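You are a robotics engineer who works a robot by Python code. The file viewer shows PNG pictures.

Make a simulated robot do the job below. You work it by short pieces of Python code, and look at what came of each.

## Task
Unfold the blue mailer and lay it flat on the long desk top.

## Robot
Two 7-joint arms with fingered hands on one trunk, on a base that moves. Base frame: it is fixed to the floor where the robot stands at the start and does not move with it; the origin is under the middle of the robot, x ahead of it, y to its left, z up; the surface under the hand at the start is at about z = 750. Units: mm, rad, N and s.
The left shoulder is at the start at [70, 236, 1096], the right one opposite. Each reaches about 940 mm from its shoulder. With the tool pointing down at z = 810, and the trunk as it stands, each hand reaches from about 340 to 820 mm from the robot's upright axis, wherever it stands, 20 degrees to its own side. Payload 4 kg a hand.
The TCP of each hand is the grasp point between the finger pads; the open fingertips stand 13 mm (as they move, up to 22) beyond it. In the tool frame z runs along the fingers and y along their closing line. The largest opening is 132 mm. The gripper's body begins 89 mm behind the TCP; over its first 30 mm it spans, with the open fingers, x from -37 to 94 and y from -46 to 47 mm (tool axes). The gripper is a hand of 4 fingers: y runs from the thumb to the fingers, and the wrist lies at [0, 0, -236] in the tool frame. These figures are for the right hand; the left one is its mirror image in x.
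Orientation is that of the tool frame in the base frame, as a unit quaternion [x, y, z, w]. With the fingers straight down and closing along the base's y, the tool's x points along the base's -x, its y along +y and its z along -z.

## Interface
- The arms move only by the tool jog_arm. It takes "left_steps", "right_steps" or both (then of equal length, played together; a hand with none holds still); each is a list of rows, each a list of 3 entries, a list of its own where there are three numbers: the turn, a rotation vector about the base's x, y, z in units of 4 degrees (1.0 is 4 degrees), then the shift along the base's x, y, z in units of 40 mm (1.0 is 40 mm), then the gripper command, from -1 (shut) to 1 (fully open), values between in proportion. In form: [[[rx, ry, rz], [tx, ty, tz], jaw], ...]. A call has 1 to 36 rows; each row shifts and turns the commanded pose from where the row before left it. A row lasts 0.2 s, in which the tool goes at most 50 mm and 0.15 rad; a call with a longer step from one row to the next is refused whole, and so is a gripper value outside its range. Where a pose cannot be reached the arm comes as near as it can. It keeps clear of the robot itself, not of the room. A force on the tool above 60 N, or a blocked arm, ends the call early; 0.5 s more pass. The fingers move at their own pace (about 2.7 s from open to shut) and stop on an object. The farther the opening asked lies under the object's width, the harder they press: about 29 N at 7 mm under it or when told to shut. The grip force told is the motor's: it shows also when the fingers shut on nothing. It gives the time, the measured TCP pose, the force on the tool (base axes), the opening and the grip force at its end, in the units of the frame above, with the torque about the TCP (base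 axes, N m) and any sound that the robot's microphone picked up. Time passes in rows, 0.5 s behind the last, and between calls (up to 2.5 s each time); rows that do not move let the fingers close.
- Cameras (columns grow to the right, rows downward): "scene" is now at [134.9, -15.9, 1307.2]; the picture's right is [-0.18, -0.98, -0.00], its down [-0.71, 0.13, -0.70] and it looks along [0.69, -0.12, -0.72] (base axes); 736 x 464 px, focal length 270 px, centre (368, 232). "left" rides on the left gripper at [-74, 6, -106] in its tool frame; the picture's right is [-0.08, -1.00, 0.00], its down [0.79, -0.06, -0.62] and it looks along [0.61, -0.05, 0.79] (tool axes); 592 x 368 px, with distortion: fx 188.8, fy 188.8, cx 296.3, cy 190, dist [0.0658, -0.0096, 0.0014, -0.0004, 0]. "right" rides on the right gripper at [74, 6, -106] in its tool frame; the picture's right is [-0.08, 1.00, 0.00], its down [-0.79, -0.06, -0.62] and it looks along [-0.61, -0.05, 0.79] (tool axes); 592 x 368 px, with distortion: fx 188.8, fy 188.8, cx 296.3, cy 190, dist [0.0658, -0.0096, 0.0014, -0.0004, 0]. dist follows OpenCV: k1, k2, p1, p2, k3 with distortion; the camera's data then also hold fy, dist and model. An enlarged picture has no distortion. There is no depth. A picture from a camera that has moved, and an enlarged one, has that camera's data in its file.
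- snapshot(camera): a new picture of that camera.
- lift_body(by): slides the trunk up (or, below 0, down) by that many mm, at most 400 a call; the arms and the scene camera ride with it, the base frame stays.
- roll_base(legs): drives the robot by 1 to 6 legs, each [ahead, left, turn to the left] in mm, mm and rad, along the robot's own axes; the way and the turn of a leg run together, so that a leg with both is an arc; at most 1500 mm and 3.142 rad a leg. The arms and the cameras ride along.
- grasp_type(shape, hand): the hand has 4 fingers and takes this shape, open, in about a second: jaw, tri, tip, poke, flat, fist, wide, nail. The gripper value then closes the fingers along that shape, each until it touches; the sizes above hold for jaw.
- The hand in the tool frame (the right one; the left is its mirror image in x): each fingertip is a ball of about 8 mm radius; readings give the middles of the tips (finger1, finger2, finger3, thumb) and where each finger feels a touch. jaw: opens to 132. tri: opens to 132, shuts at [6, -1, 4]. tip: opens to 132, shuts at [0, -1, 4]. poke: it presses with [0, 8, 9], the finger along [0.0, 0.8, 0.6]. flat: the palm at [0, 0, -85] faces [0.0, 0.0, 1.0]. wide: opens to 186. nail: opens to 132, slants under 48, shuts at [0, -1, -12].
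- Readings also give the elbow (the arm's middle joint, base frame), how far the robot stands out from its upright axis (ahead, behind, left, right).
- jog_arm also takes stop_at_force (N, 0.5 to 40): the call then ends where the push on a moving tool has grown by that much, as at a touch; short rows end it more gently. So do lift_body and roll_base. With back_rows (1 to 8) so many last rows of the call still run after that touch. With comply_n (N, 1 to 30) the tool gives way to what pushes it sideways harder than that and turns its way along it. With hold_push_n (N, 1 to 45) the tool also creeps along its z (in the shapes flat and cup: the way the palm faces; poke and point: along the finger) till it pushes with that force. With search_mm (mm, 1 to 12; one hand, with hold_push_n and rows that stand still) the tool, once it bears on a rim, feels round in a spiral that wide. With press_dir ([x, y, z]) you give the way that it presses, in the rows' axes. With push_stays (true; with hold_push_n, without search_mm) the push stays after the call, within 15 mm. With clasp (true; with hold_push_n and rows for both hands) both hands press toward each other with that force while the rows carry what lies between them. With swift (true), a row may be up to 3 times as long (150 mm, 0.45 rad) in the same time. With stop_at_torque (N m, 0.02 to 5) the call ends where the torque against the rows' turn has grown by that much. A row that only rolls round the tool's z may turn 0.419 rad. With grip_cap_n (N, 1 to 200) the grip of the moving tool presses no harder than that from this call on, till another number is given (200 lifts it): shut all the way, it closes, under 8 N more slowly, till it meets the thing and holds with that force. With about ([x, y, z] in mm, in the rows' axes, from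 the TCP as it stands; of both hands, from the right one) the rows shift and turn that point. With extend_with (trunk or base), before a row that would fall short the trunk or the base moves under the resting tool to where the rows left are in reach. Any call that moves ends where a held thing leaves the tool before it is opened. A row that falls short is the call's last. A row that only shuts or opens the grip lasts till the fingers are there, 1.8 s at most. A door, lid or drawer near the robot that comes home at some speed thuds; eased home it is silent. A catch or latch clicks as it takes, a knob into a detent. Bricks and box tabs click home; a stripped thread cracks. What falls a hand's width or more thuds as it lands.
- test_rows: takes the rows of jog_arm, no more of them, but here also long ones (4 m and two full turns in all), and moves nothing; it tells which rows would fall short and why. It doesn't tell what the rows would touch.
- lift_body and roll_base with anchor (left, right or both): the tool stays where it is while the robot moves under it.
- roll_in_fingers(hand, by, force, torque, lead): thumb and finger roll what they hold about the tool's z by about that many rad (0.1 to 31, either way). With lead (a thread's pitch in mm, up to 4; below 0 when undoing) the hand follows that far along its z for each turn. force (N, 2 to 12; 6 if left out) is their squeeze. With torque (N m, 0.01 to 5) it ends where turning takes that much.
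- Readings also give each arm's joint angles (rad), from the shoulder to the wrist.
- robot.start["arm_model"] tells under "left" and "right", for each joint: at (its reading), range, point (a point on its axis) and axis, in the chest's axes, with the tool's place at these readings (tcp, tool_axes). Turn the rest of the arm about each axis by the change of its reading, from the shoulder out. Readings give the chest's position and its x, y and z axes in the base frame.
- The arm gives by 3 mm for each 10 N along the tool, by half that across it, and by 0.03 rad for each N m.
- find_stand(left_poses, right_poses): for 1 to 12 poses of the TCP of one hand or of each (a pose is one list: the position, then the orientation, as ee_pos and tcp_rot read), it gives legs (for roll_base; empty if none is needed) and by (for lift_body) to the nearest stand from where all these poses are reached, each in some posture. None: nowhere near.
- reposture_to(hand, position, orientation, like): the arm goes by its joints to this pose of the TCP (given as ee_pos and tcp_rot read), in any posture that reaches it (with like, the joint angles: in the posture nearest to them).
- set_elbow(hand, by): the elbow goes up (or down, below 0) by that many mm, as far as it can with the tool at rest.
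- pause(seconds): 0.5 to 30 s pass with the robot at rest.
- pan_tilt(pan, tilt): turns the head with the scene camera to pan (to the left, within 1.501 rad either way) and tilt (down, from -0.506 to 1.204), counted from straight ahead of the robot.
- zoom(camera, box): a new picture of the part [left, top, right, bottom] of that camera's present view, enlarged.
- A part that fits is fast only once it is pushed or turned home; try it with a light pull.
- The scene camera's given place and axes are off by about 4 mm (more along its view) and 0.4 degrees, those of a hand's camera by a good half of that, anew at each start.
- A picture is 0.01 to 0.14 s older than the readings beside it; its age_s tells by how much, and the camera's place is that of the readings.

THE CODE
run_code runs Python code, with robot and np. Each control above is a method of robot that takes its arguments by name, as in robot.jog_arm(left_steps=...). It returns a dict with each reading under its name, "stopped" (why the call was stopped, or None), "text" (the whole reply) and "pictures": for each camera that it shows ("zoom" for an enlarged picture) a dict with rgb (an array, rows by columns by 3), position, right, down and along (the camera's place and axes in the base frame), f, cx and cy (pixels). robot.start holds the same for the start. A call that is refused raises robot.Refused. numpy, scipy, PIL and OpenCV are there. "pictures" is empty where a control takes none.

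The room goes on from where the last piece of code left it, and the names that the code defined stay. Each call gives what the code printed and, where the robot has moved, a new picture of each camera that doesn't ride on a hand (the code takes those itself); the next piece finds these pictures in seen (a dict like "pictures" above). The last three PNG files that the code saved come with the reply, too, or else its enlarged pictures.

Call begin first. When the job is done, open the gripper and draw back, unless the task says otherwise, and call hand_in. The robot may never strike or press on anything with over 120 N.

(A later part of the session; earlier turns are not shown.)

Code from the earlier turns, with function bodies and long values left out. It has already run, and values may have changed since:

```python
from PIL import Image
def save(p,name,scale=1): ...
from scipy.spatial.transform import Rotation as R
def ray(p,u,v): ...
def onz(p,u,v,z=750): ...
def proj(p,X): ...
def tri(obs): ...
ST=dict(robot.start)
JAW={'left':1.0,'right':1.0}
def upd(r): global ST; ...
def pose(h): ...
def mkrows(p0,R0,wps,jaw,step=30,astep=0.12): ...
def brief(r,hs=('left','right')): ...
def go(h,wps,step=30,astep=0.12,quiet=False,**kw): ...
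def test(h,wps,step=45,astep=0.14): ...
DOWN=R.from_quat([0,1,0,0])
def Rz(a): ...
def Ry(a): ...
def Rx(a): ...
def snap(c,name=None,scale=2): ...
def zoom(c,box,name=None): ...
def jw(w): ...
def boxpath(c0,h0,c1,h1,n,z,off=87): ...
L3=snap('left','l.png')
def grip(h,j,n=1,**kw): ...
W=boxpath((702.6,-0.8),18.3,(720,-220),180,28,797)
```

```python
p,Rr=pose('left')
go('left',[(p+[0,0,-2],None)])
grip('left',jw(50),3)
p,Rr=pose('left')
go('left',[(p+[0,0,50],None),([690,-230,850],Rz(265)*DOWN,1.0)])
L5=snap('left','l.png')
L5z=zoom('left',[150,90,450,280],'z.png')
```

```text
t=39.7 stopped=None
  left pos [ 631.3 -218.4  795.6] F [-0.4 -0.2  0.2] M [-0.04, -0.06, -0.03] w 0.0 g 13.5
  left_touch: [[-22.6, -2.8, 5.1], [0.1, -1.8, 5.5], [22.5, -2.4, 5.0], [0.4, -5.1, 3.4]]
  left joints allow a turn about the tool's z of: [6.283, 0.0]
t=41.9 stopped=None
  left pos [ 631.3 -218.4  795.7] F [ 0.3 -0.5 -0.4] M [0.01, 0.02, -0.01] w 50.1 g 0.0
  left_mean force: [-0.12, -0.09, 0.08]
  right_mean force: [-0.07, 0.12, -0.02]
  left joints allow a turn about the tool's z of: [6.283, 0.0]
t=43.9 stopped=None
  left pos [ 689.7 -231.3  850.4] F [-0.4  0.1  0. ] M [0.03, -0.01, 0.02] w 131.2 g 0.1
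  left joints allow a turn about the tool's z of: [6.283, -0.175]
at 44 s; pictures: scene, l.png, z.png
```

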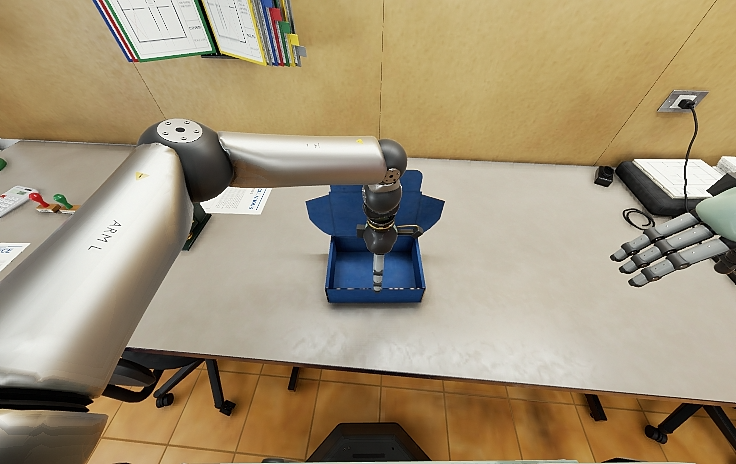

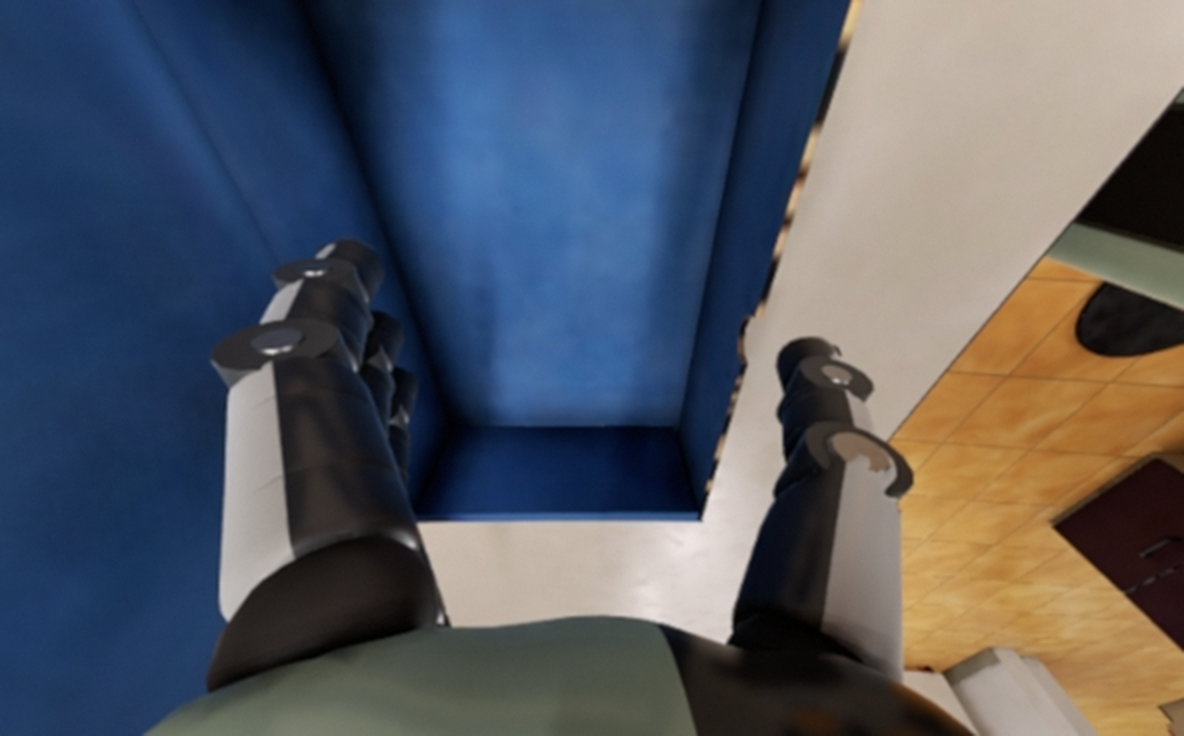

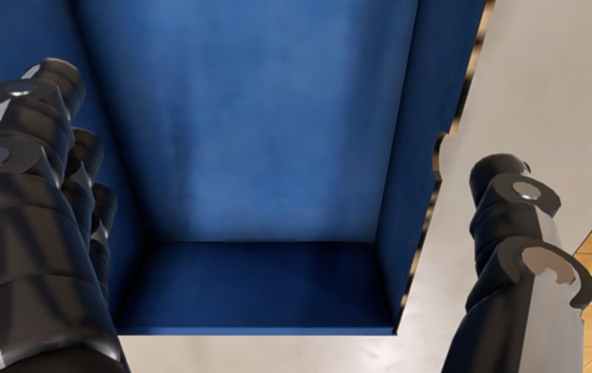

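```python
def saveg(p,name,g=0.55,scale=1.5):
    a=(255*(np.asarray(p['rgb'])/255.)**g).astype('uint8'); im=Image.fromarray(a)
    im.resize((int(im.width*scale),int(im.height*scale)),Image.LANCZOS).save(name)
a=zoom('left',[200,185,370,275]); saveg(a,'a.png',scale=2)
b=zoom('scene',[315,262,365,312]); saveg(b,'b.png')
c=zoom('scene',[390,262,440,312]); saveg(c,'c.png')
```

```text
at 44 s; pictures: a.png, b.png, c.png
```

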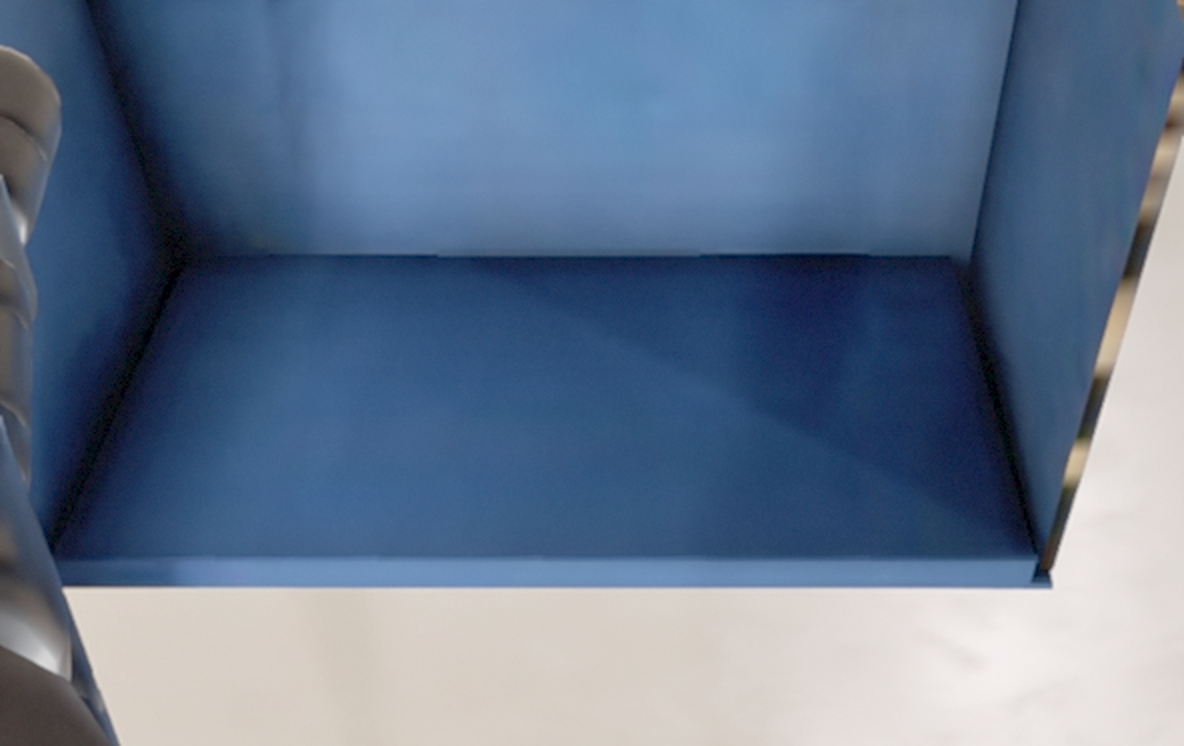

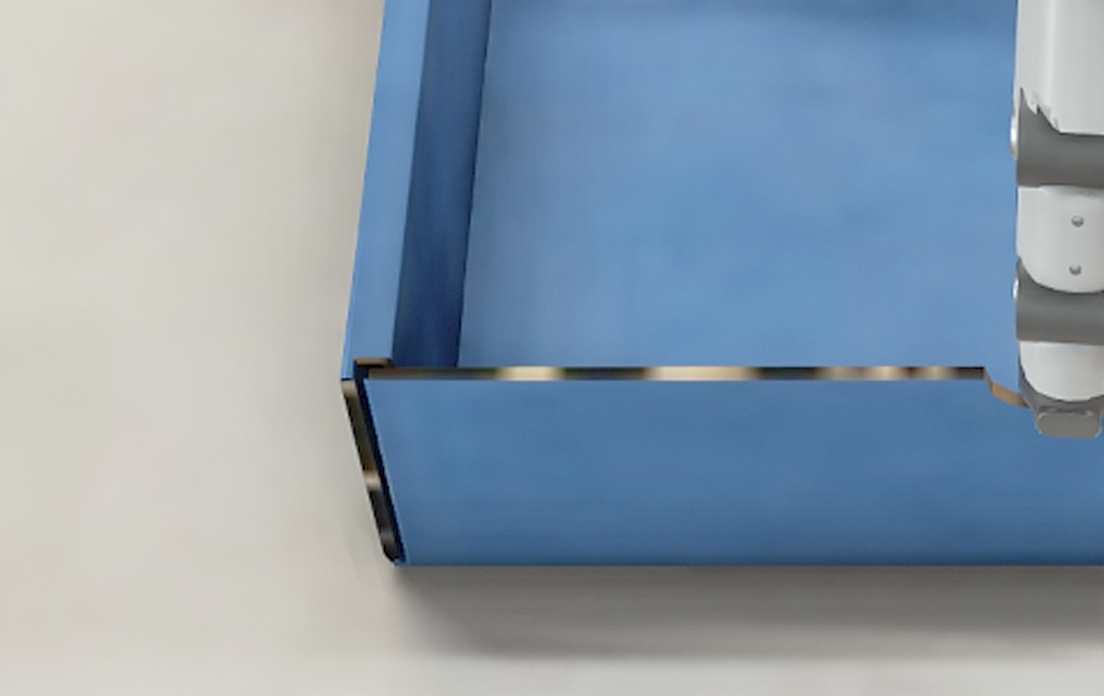

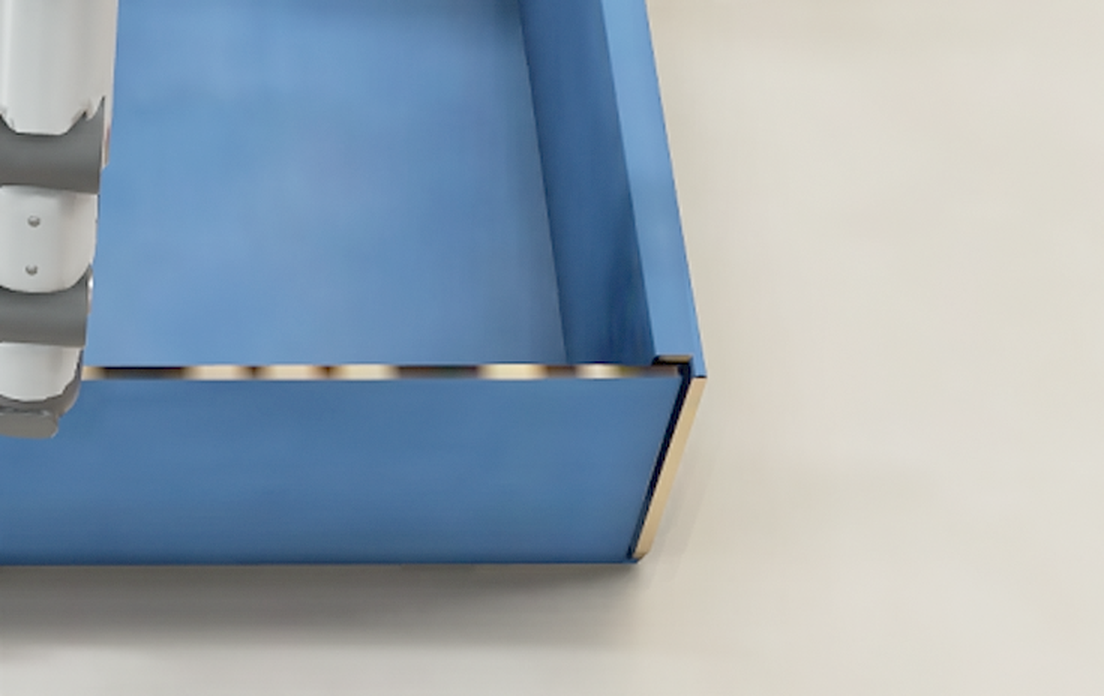

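```python
go('left',[([690,-200,900],None,jw(50)),([700,-60,900],Rz(180)*DOWN)])
print(ST['left_joint angles'],ST['left_elbow'])
L6=snap('left','l.png')
S6=zoom('scene',[290,160,460,320],'z.png')
```

```text
t=47.3 stopped=None
  left pos [699.7 -59.8 898.6] F [-0.2  0.4 -0.5] M [-0.03, 0.02, -0.01] w 49.8 g 0.1
  left joints allow a turn about the tool's z of: [4.363, -1.92]
[1.946, 0.414, -2.159, 1.686, -1.105, 0.293, 1.234] [530.8, 150.3, 1321.0]
at 47 s; pictures: scene, l.png, z.png
```

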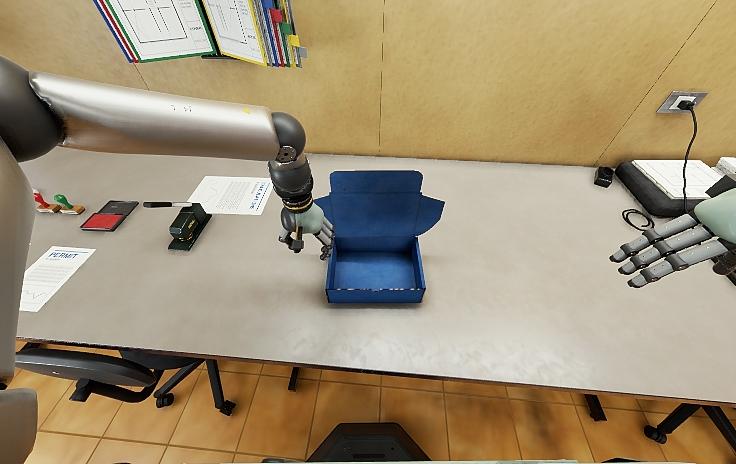

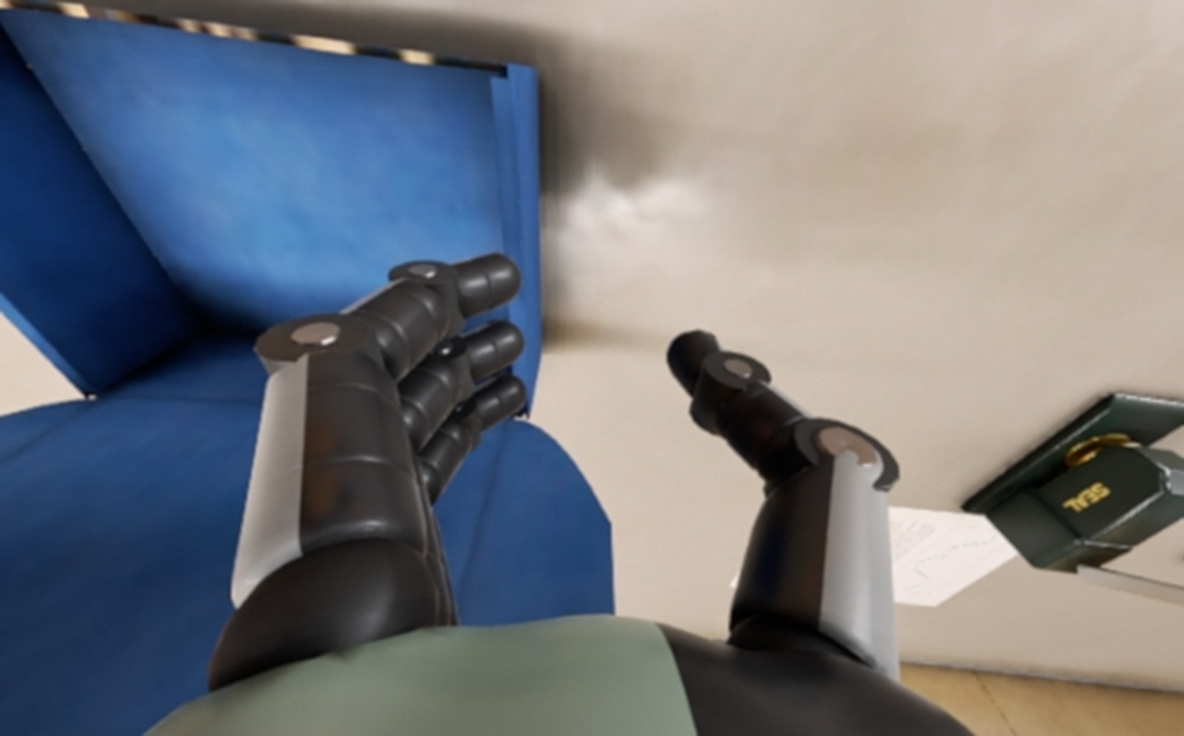

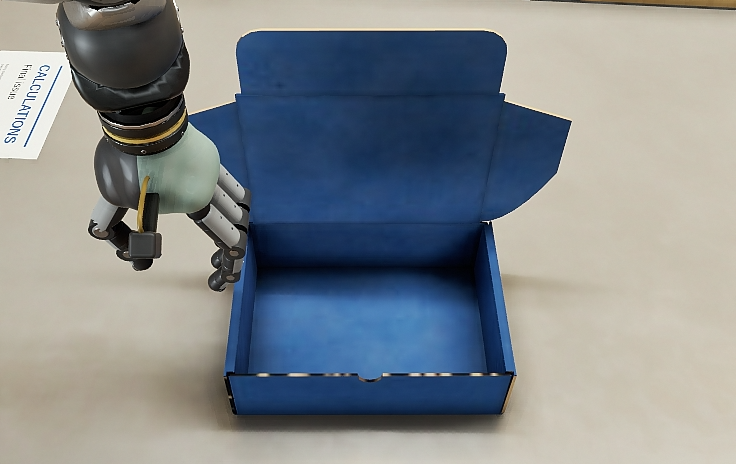

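```python
print('FL',tri([(S6,224,376),(L6,537/2,67/2),(L5z,398,334)]))
print('BR',tri([(S6,492,223),(L6,85/2,398/2)]))
print('hand cams FL',tri([(L6,537/2,67/2),(L5z,398,334)]))
for uv in[(224,376),(517,375),(492,223),(247,223)]: print(onz(S6,*uv,815))
for uv in[(234,414),(504,413)]: print(onz(S6,*uv,750))
for uv in[(537,67),(508,67),(530,412)]: print(onz(L6,uv[0]/2,uv[1]/2,815))
test('right',[([600,-450,950],Rx(20)*DOWN,-1),([715,-225,860],None),([715,-205,765],None)])
```

```text
FL (array([623. , -89.4, 816.1]), [5.2, 4.5, 2.4])
BR (array([ 797.2, -348.4,  821. ]), [4.6, 4.6])
hand cams FL (array([623.2, -85.9, 816.6]), [2.0, 2.0])
[621.7 -94.2 815. ]
[ 622.7 -350.4  815. ]
[ 796.3 -349.5  815. ]
[796.3 -99.5 815. ]
[618.  -96.2 750. ]
[ 619.1 -348.4  750. ]
[625.1 -85.5 815. ]
[626.  -96.4 815. ]
[804.5 -94.3 815. ]
16 right hand would fall short: row 11, 12, 13, 14, 15, 16 (row 11: joint 1, 2 at its end (1 is at the shoulder); short by 9.0 mm and 0.0 rad; another posture of the arm reaches the last pose; with extend_with the robot looks for a place from which the rows are in reach)
right fingertips at the last pose, as now bent (base frame): [[694.0, -131.0, 784.0], [717.0, -131.0, 784.0], [740.0, -131.0, 784.0], [717.0, -272.0, 734.0]]
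at 47 s; pictures: scene
```

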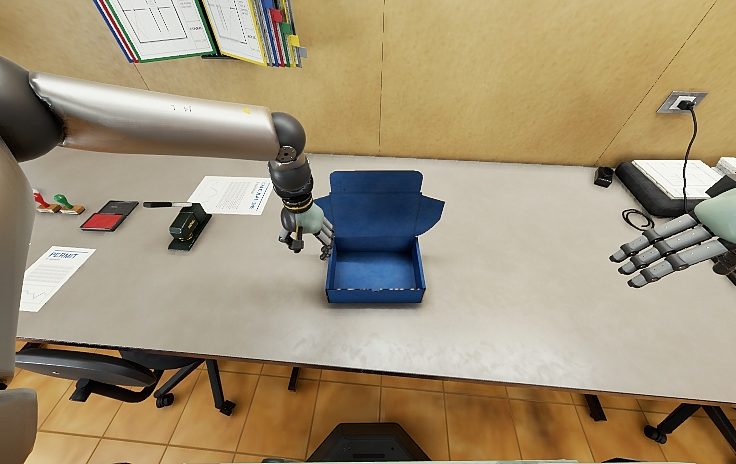

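```python
AM=robot.start['arm_model']
def fk(h,q,chest=None):
    m=AM[h]; T=np.eye(4); pts=[]
    for i in range(7):
        a=np.array(m['axis'][i]);a/=np.linalg.norm(a);p=np.array(m['point'][i])
        pts.append(T[:3,:3]@p+T[:3,3])
        Ri=R.from_rotvec(a*(q[i]-m['at'][i])).as_matrix();Ti=np.eye(4);Ti[:3,:3]=Ri;Ti[:3,3]=p-Ri@p;T=T@Ti
    tcp=T[:3,:3]@np.array(m['tcp'])+T[:3,3]; ax=T[:3,:3]@np.array(m['tool_axes']).T
    c=np.array(ST['chest position']);A=np.array(ST['chest axes']).T
    return c+A@tcp,A@ax,[c+A@p for p in pts]
q=ST['left_joint angles']; t,a,pts=fk('left',q); print(t,ST['left_ee_pos'],pts[3],a.round(2))
for s in ([1,1,-1,1,1,-1,-1],[1,1,1,1,1,1,1],[1,1,-1,1,1,1,-1],[1,1,1,1,1,-1,1],[1,1,-1,1,1,-1,1]):
    t,a,pts=fk('right',np.array(q)*s); print(s,t,pts[3],a.round(2).tolist())
```

```text
[697.9 -58.8 900.6] [699.7, -59.8, 898.6] [ 531.9  149.2 1323.2] [[ 1. -0.  0.]
 [-0. -1. -0.]
 [ 0.  0. -1.]]
[1, 1, -1, 1, 1, -1, -1] [  371.2 -1084.6  1249.4] [ 512.9 -601.3 1315.7] [[0.89, -0.36, -0.29], [-0.09, 0.46, -0.88], [0.45, 0.81, 0.38]]
[1, 1, 1, 1, 1, 1, 1] [ 698.1 -345.3  900.6] [ 532.5 -553.4 1323.4] [[-1.0, -0.01, 0.0], [-0.01, 1.0, 0.0], [-0.0, 0.0, -1.0]]
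[1, 1, -1, 1, 1, 1, -1] [  257.3 -1018.1  1213.8] [ 512.9 -601.3 1315.7] [[0.59, -0.26, -0.77], [-0.52, 0.61, -0.6], [0.62, 0.75, 0.23]]
[1, 1, 1, 1, 1, -1, 1] [ 821.8 -387.8  940.1] [ 532.5 -553.4 1323.4] [[-0.85, 0.05, 0.52], [-0.06, 0.98, -0.18], [-0.52, -0.18, -0.83]]
[1, 1, -1, 1, 1, -1, 1] [  371.3 -1084.7  1249.3] [ 512.9 -601.3 1315.7] [[-0.92, -0.27, -0.29], [0.36, -0.3, -0.88], [0.15, -0.91, 0.38]]
at 47 s; pictures: none, as the robot has not moved
```

```python
r=upd(robot.reposture_to(hand='right',position=[580,-580,1020],orientation=[0,1,0,0],like=[1.95,0.7,-2.16,1.7,-1.1,0.4,1.2])); brief(r); print(ST['right_joint angles'],ST['right_elbow'])
test('right',[([620,-450,950],Rx(20)*DOWN,-1),([715,-225,860],None),([715,-205,765],None)])
```

```text
t=53.5 stopped=None
  left pos [701.  -59.9 899.4] F [-0.7  0.2  0.7] M [0.01, 0.03, 0.01] w 49.9 g 0.0
  right pos [ 579.  -580.6 1019.8] F [-0.1  0.  -0.7] M [-0.02, -0.03, 0.01] w 132.3 g 0.2
[2.534, 1.115, -2.379, 2.089, -1.468, 0.37, 0.833] [337.4, -741.8, 1349.8]
13 every row is in reach
right fingertips at the last pose, as now bent (base frame): [[693.0, -133.0, 786.0], [716.0, -133.0, 786.0], [739.0, -133.0, 786.0], [716.0, -273.0, 736.0]]
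at 53 s; pictures: scene
```

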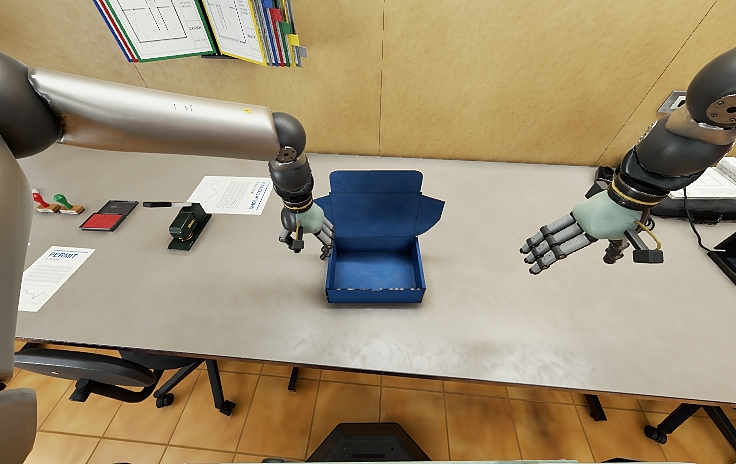

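```python
go('right',[([620,-480,950],Rx(18)*DOWN,-1)],grip_cap_n=10)
grip('right',-1,2)
go('right',[([710,-240,880],None),([710,-215,790],None)],step=25)
go('right',[([710,-215,750],None)],step=5,stop_at_force=3)
def tips(h):
    p,Rr=pose(h); return p+Rr.apply(np.array(ST[h+'_fingertips']))
print(tips('right'))
R7=snap('right','r.png')
S7=zoom('scene',[290,160,460,320],'z.png')
```

```text
t=54.9 stopped=None
  right pos [ 621.5 -480.7  948.2] F [-0.1 -0.6  0.3] M [-0.02, 0.01, 0.0] w 102.0 g 0.1
  right joints allow a turn about the tool's z of: [2.094, -3.84]
t=55.9 stopped=None
  right pos [ 621.2 -480.6  948.5] F [-0.6 -0.3  0.8] M [-0.01, -0.01, 0.0] w 72.6 g 0.1
  left_mean force: [0.11, 0.13, -0.43]
  right_mean force: [0.08, 0.13, 0.17]
  right joints allow a turn about the tool's z of: [2.094, -3.84]
t=60.2 stopped=None
  right pos [ 710.6 -212.5  791.9] F [ 0.7 -0.2 -0.1] M [-0.01, 0.01, 0.02] w 0.0 g 10.2
  right joints allow a turn about the tool's z of: [2.094, -4.538]
t=62.1 stopped=stopped in row 7 (right hand): the force on the tool changed by as much as was asked; the commanded pose now lies on the row's line, as far along as the tool got
  right pos [ 710.5 -215.1  768.5] F [-0.3 -0.1  0.6] M [0.02, 0.0, -0.03] w 0.0 g 10.1
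  right joints allow a turn about the tool's z of: [2.094, -4.538]
  stopped in row 7 (right hand): the force on the tool changed by as much as was asked; the commanded pose now lies on the row's line, as far along as the tool got
[[ 687.5 -215.9  764.6]
 [ 711.1 -205.3  765.6]
 [ 733.7 -217.2  764.8]
 [ 710.6 -219.1  765.7]]
at 62 s; pictures: scene, r.png, z.png
```

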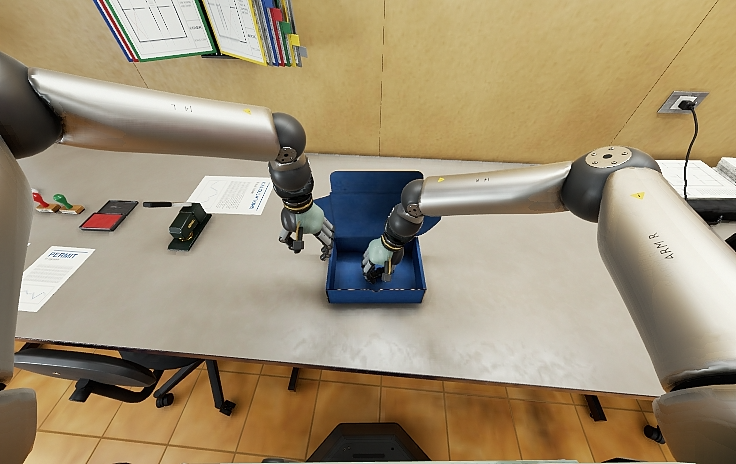

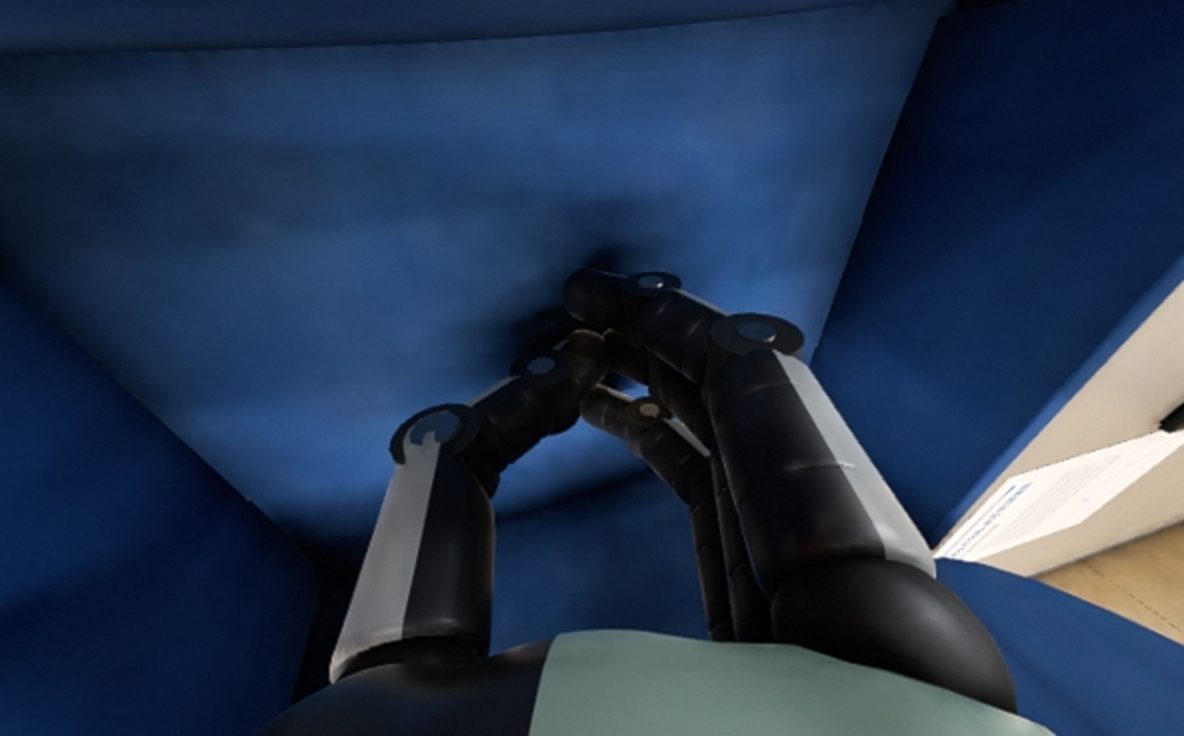

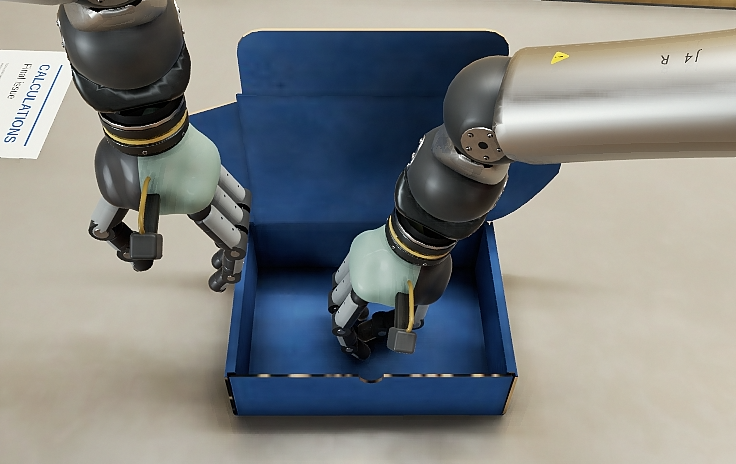

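```python
go('left',[([712,-91,845],None,jw(44))],step=20)
go('left',[([712,-91,808],None)],step=8,stop_at_force=4)
Z3=[[0,0,0],[0,0,0]]
r=upd(robot.jog_arm(right_steps=[Z3+[-1.0]]*8,hold_push_n=20,press_dir=[0,0,-1],push_stays=True)); brief(r); print(tips('right'))
L8=snap('left','l.png')
S8=zoom('scene',[290,200,440,320],'z.png')
```

```text
t=63.5 stopped=None
  left pos [714.2 -91.4 846.1] F [-0.7 -0.3 -1.2] M [0.02, 0.02, -0.02] w 44.6 g 0.0
  left joints allow a turn about the tool's z of: [4.363, -1.92]
t=66.1 stopped=None
  left pos [710.7 -89.6 808. ] F [-0.3  0.4  0.3] M [-0.04, 0.01, 0.01] w 44.4 g 0.0
  left joints allow a turn about the tool's z of: [4.363, -1.92]
t=67.9 stopped=None
  left pos [711.3 -90.8 807.6] F [ 0.2 -0.3  0. ] M [-0.05, 0.05, -0.02] w 44.4 g 0.0
  right pos [ 710.  -216.2  765.2] F [-3.  -5.1 20. ] M [-0.02, 0.13, 0.01] w 0.0 g 10.3
  left_mean force: [-0.05, 0.15, -0.15]
  right_mean force: [-3.0, -4.4, 16.38]
  right_still pressing with: 20
  right_touch: [[23.6, -3.4, 12.6], None, None, [1.1, -0.4, 9.0]]
  right joints allow a turn about the tool's z of: [2.094, -4.363]
[[ 687.  -217.   761.3]
 [ 709.6 -205.3  761.7]
 [ 733.2 -218.2  761.5]
 [ 709.6 -218.2  763.4]]
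at 68 s; pictures: scene, l.png, z.png
```

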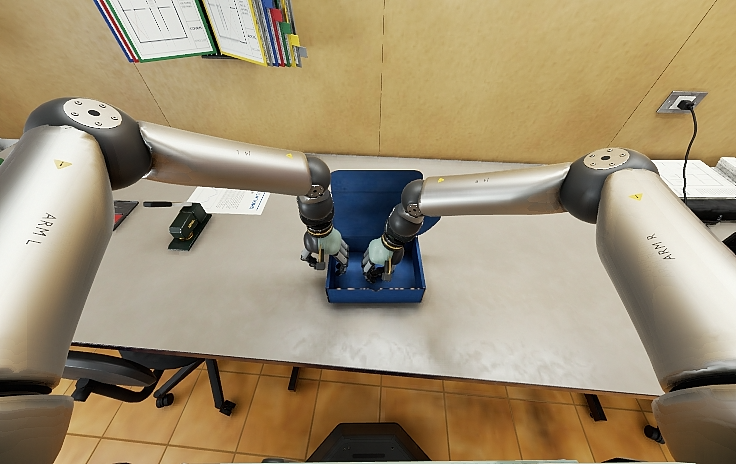

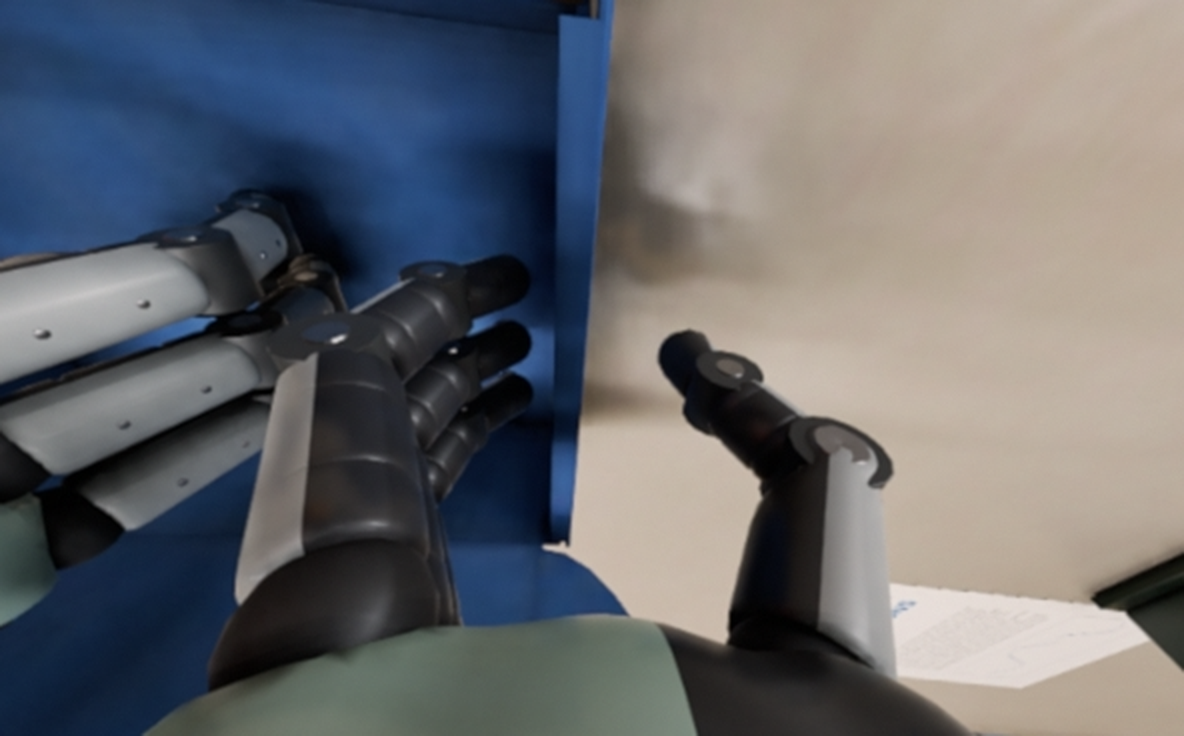

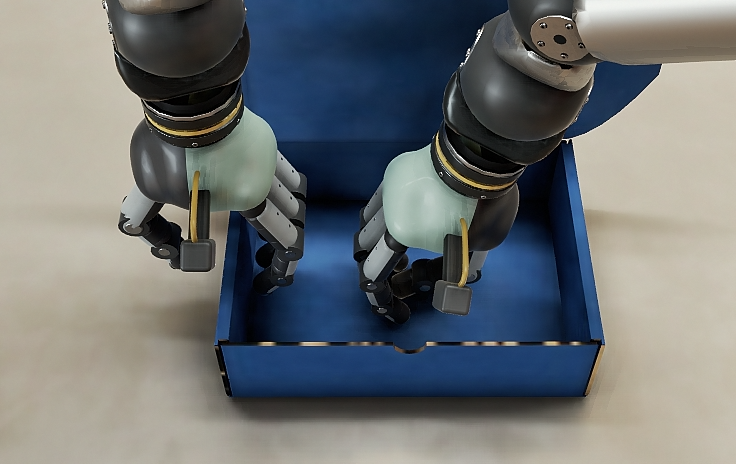

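```python
for uv in[(559,18),(611,18),(556,280),(594,280),(551,540),(570,540)]: print(onz(L8,uv[0]/2,uv[1]/2,816))
a=onz(L8,556/2,280/2,816);b=onz(L8,594/2,280/2,816); yc=(a[1]+b[1])/2
go('left',[([712,yc,809],None)],step=5)
grip('left',-1,4,grip_cap_n=10); print(tips('left'),ST['right_contact_force'])
L9=snap('left','l.png')
R9=snap('right','r.png')
```

```text
[ 629.3 -102.8  816. ]
[628.6 -93.4 816. ]
[ 678.9 -102.9  816. ]
[678.2 -92.7 816. ]
[ 811.  -103.1  816. ]
[810.4 -94.  816. ]
t=68.8 stopped=None
  left pos [712.  -97.2 809.9] F [ 0.7  0.3 -0.8] M [-0.01, 0.02, 0.06] w 44.4 g 0.0
  right_still pressing with: 20
  right_touch: [[24.0, -4.6, 11.5], None, None, [1.3, -0.8, 9.1]]
  left joints allow a turn about the tool's z of: [4.363, -1.92]
t=71.7 stopped=None
  left pos [711.6 -97.2 809. ] F [-0.2 -2.8  0. ] M [-0.01, 0.0, 0.06] w 6.3 g 10.2
  left_mean force: [-0.01, -1.01, 0.14]
  left_touch: [[-23.4, 6.5, 6.2], [0.4, 6.6, 5.2], [22.8, 5.9, 4.9], [0.1, -4.0, 3.3]]
  right_mean force: [-2.86, -4.82, 19.02]
  right_still pressing with: 20
  right_touch: [[24.5, -3.6, 11.7], None, None, [1.1, -1.0, 9.0]]
  left joints allow a turn about the tool's z of: [4.363, -1.92]
[[ 688.8 -109.3  804.1]
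 [ 711.4 -109.5  803.7]
 [ 734.9 -109.2  803.3]
 [ 711.2  -86.1  806.2]] [-3.0, -4.7, 19.8]
at 72 s; pictures: scene, l.png, r.png
```

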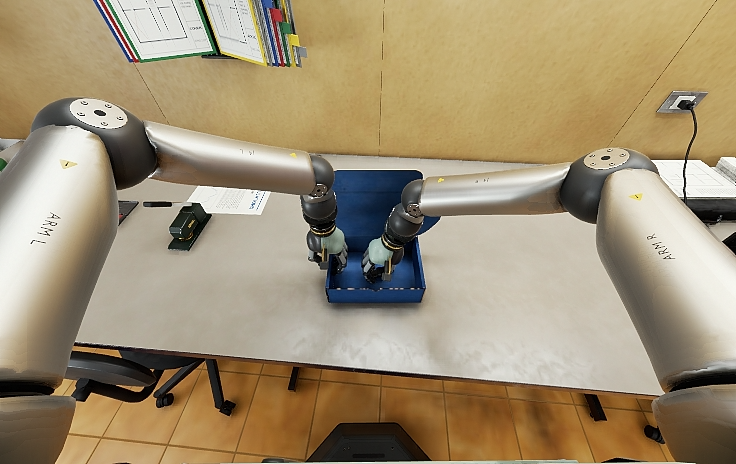

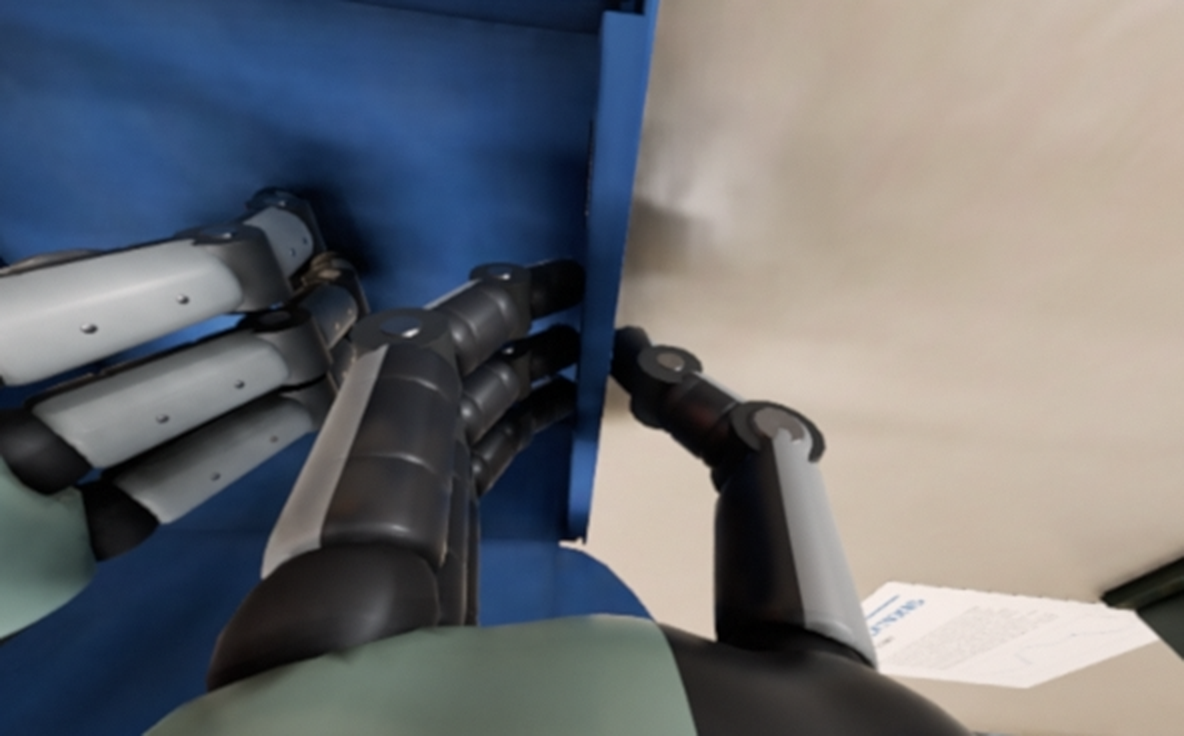

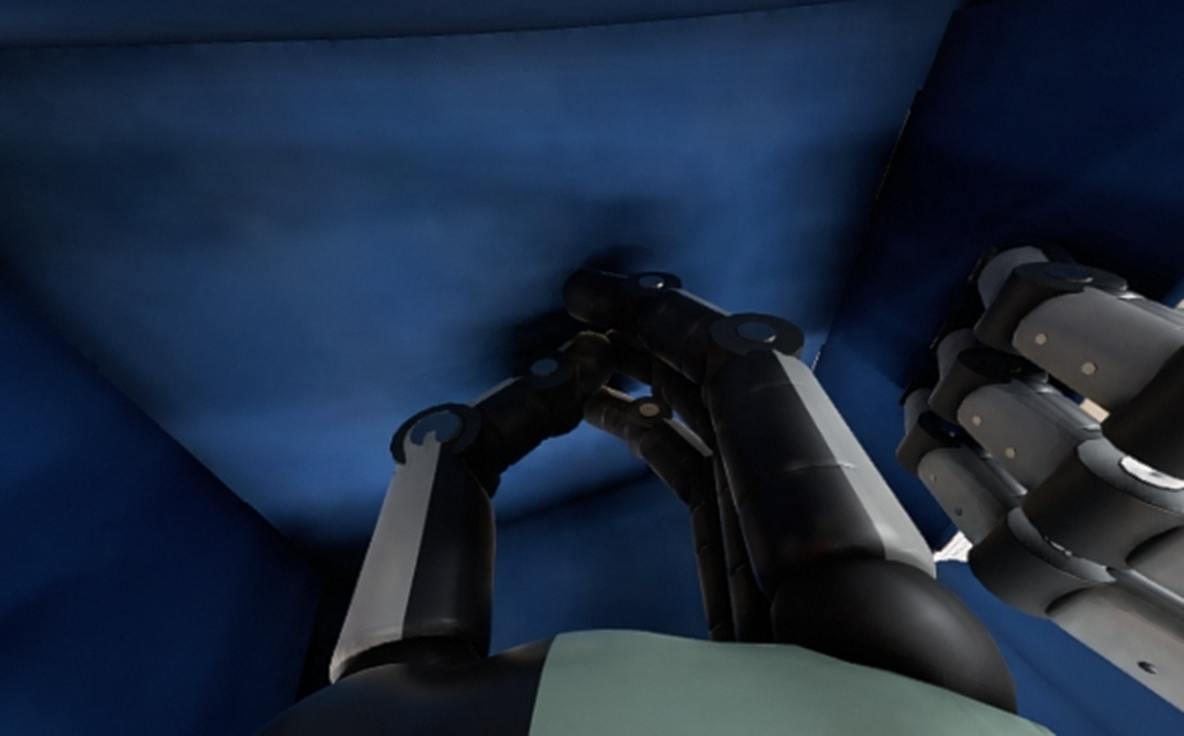

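```python
def rot_about(h,piv,Rd,shift=(0,0,0),n=4,**kw):
    p,R0=pose(h); piv=np.array(piv,float); rv=Rd.as_rotvec(); w=[]
    for i in range(1,n+1):
        Ri=R.from_rotvec(rv*i/n); w.append((piv+Ri.apply(p-piv)+np.array(shift)*i/n,Ri*R0))
    return go(h,w,**kw)
ims=[]
def crop(p,box,s=3,g=0.6):
    a=(255*(np.asarray(p['rgb'])/255.)**g).astype('uint8'); im=Image.fromarray(a).crop(box); return im.resize((int(im.width*s),int(im.height*s)),Image.LANCZOS)
def hcat(ims,name):
    W=sum(i.width for i in ims);H=max(i.height for i in ims);o=Image.new('RGB',(W,H));x=0
    for i in ims:o.paste(i,(x,0));x+=i.width
    o.save(name)
for k in range(2):
    rot_about('left',[712,-93.5,806],Rx(-9),shift=(0,0.5,0.5),n=4,stop_at_force=10)
    print(tips('left'))
    ims.append(crop(snap('right'),(380,0,592,300),2.2))
hcat(ims,'r.png')
L10=snap('left','l.png')
```

```text
t=72.9 stopped=None
  left pos [710.9 -95.7 810.6] F [ 1.2 -3.  -0.6] M [0.03, -0.03, 0.03] w 6.2 g 10.6
  left_touch: [[-22.4, 5.8, 4.9], [0.3, 5.8, 4.3], [22.9, 6.0, 4.8], [-0.6, -3.0, 4.9]]
  right_still pressing with: 20
  right_touch: [[24.9, -4.0, 12.1], None, [-21.6, -4.3, 12.1], [1.1, -1.3, 9.9]]
  left joints allow a turn about the tool's z of: [4.363, -2.094]
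[[ 688.  -108.3  807.6]
 [ 710.6 -108.7  807.2]
 [ 733.7 -108.8  805.8]
 [ 710.9  -87.   806.1]]
t=74.0 stopped=None
  left pos [710.3 -95.6 809.7] F [ 0.8 -1.2 -1.5] M [0.09, -0.02, 0.03] w 5.6 g 10.5
  left_touch: [[-23.8, 5.5, 4.0], [0.3, 8.0, 3.7], [23.5, 7.2, 4.4], [0.1, -4.3, 5.4]]
  right_still pressing with: 20
  right_touch: [[24.0, -4.3, 13.0], None, [-20.9, -4.0, 12.3], [1.6, -1.1, 9.1]]
  left joints allow a turn about the tool's z of: [4.363, -2.094]
[[ 687.5 -108.7  808.7]
 [ 709.9 -109.5  808.1]
 [ 733.1 -110.   807.9]
 [ 710.9  -86.7  803.4]]
at 74 s; pictures: scene, r.png, l.png
```

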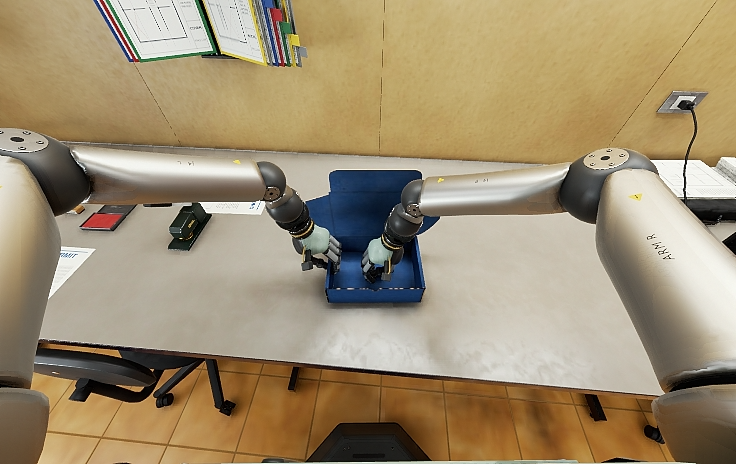

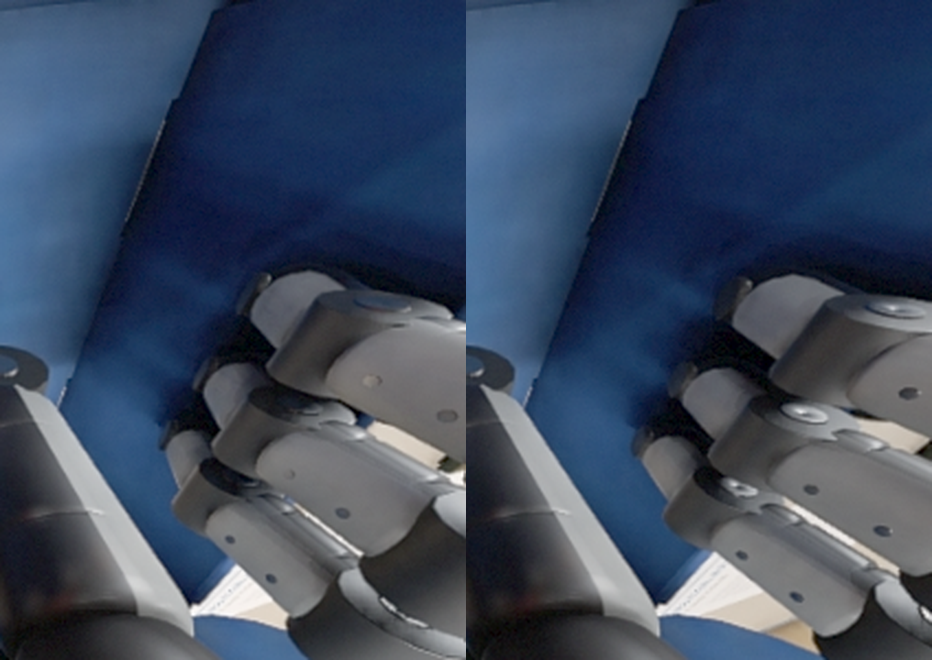

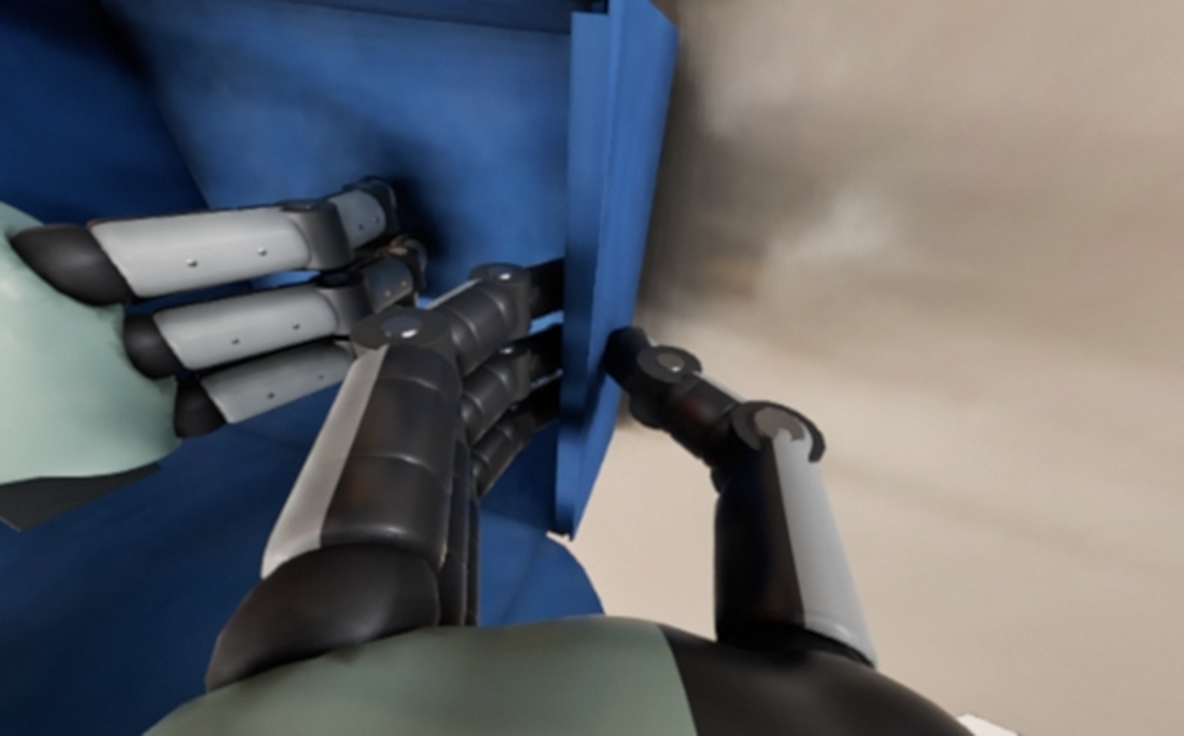

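```python
ims=[]
def tabview():
    p=zoom('right',[410,0,500,130]); return crop(p,(0,0,p['rgb'].shape[1],p['rgb'].shape[0]),1.2,0.5)
ims.append(tabview())
for k in range(2):
    rot_about('left',[712,-93.5,805],Rx(-7),shift=(0,0.5,1.5),n=4,stop_at_force=10)
    print(tips('left'))
    ims.append(tabview())
hcat(ims,'r.png')
L10=snap('left','l.png')
S8=zoom('scene',[300,250,370,315]); saveg(S8,'z.png',0.6,1.2)
```

```text
t=75.2 stopped=None
  left pos [711.2 -93.7 810.7] F [ 2.4 -1.4 -4.4] M [0.13, -0.02, 0.02] w 5.8 g 9.8
  left_touch: [[-22.5, 7.6, 3.5], [-0.3, 6.7, 3.3], [22.3, 7.4, 2.4], [0.2, -5.3, 5.7]]
  right_still pressing with: 20
  right_touch: [[24.5, -4.1, 11.5], None, [-21.2, -4.3, 11.8], [0.7, -1.0, 9.2]]
  left joints allow a turn about the tool's z of: [4.189, -2.094]
[[ 688.4 -106.7  811.3]
 [ 710.8 -107.7  810.8]
 [ 734.  -108.4  810.7]
 [ 711.8  -85.6  803.4]]
t=76.3 stopped=None
  left pos [711.7 -92.3 812.2] F [ 0.9 -2.7 -7.4] M [0.14, -0.02, 0.0] w 7.4 g 10.2
  left_touch: [[-23.4, 6.9, 2.9], [0.2, 7.4, 2.2], [23.5, 7.1, 2.3], [-0.3, -5.9, 6.5]]
  right_still pressing with: 20
  right_touch: [[24.8, -4.4, 11.3], None, [-21.2, -4.5, 12.1], None]
  left joints allow a turn about the tool's z of: [4.189, -2.269]
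[[ 688.9 -105.2  814.4]
 [ 712.1 -106.2  813.1]
 [ 734.3 -105.   814.2]
 [ 711.8  -82.1  803.9]]
at 76 s; pictures: scene, l.png, z.png
```

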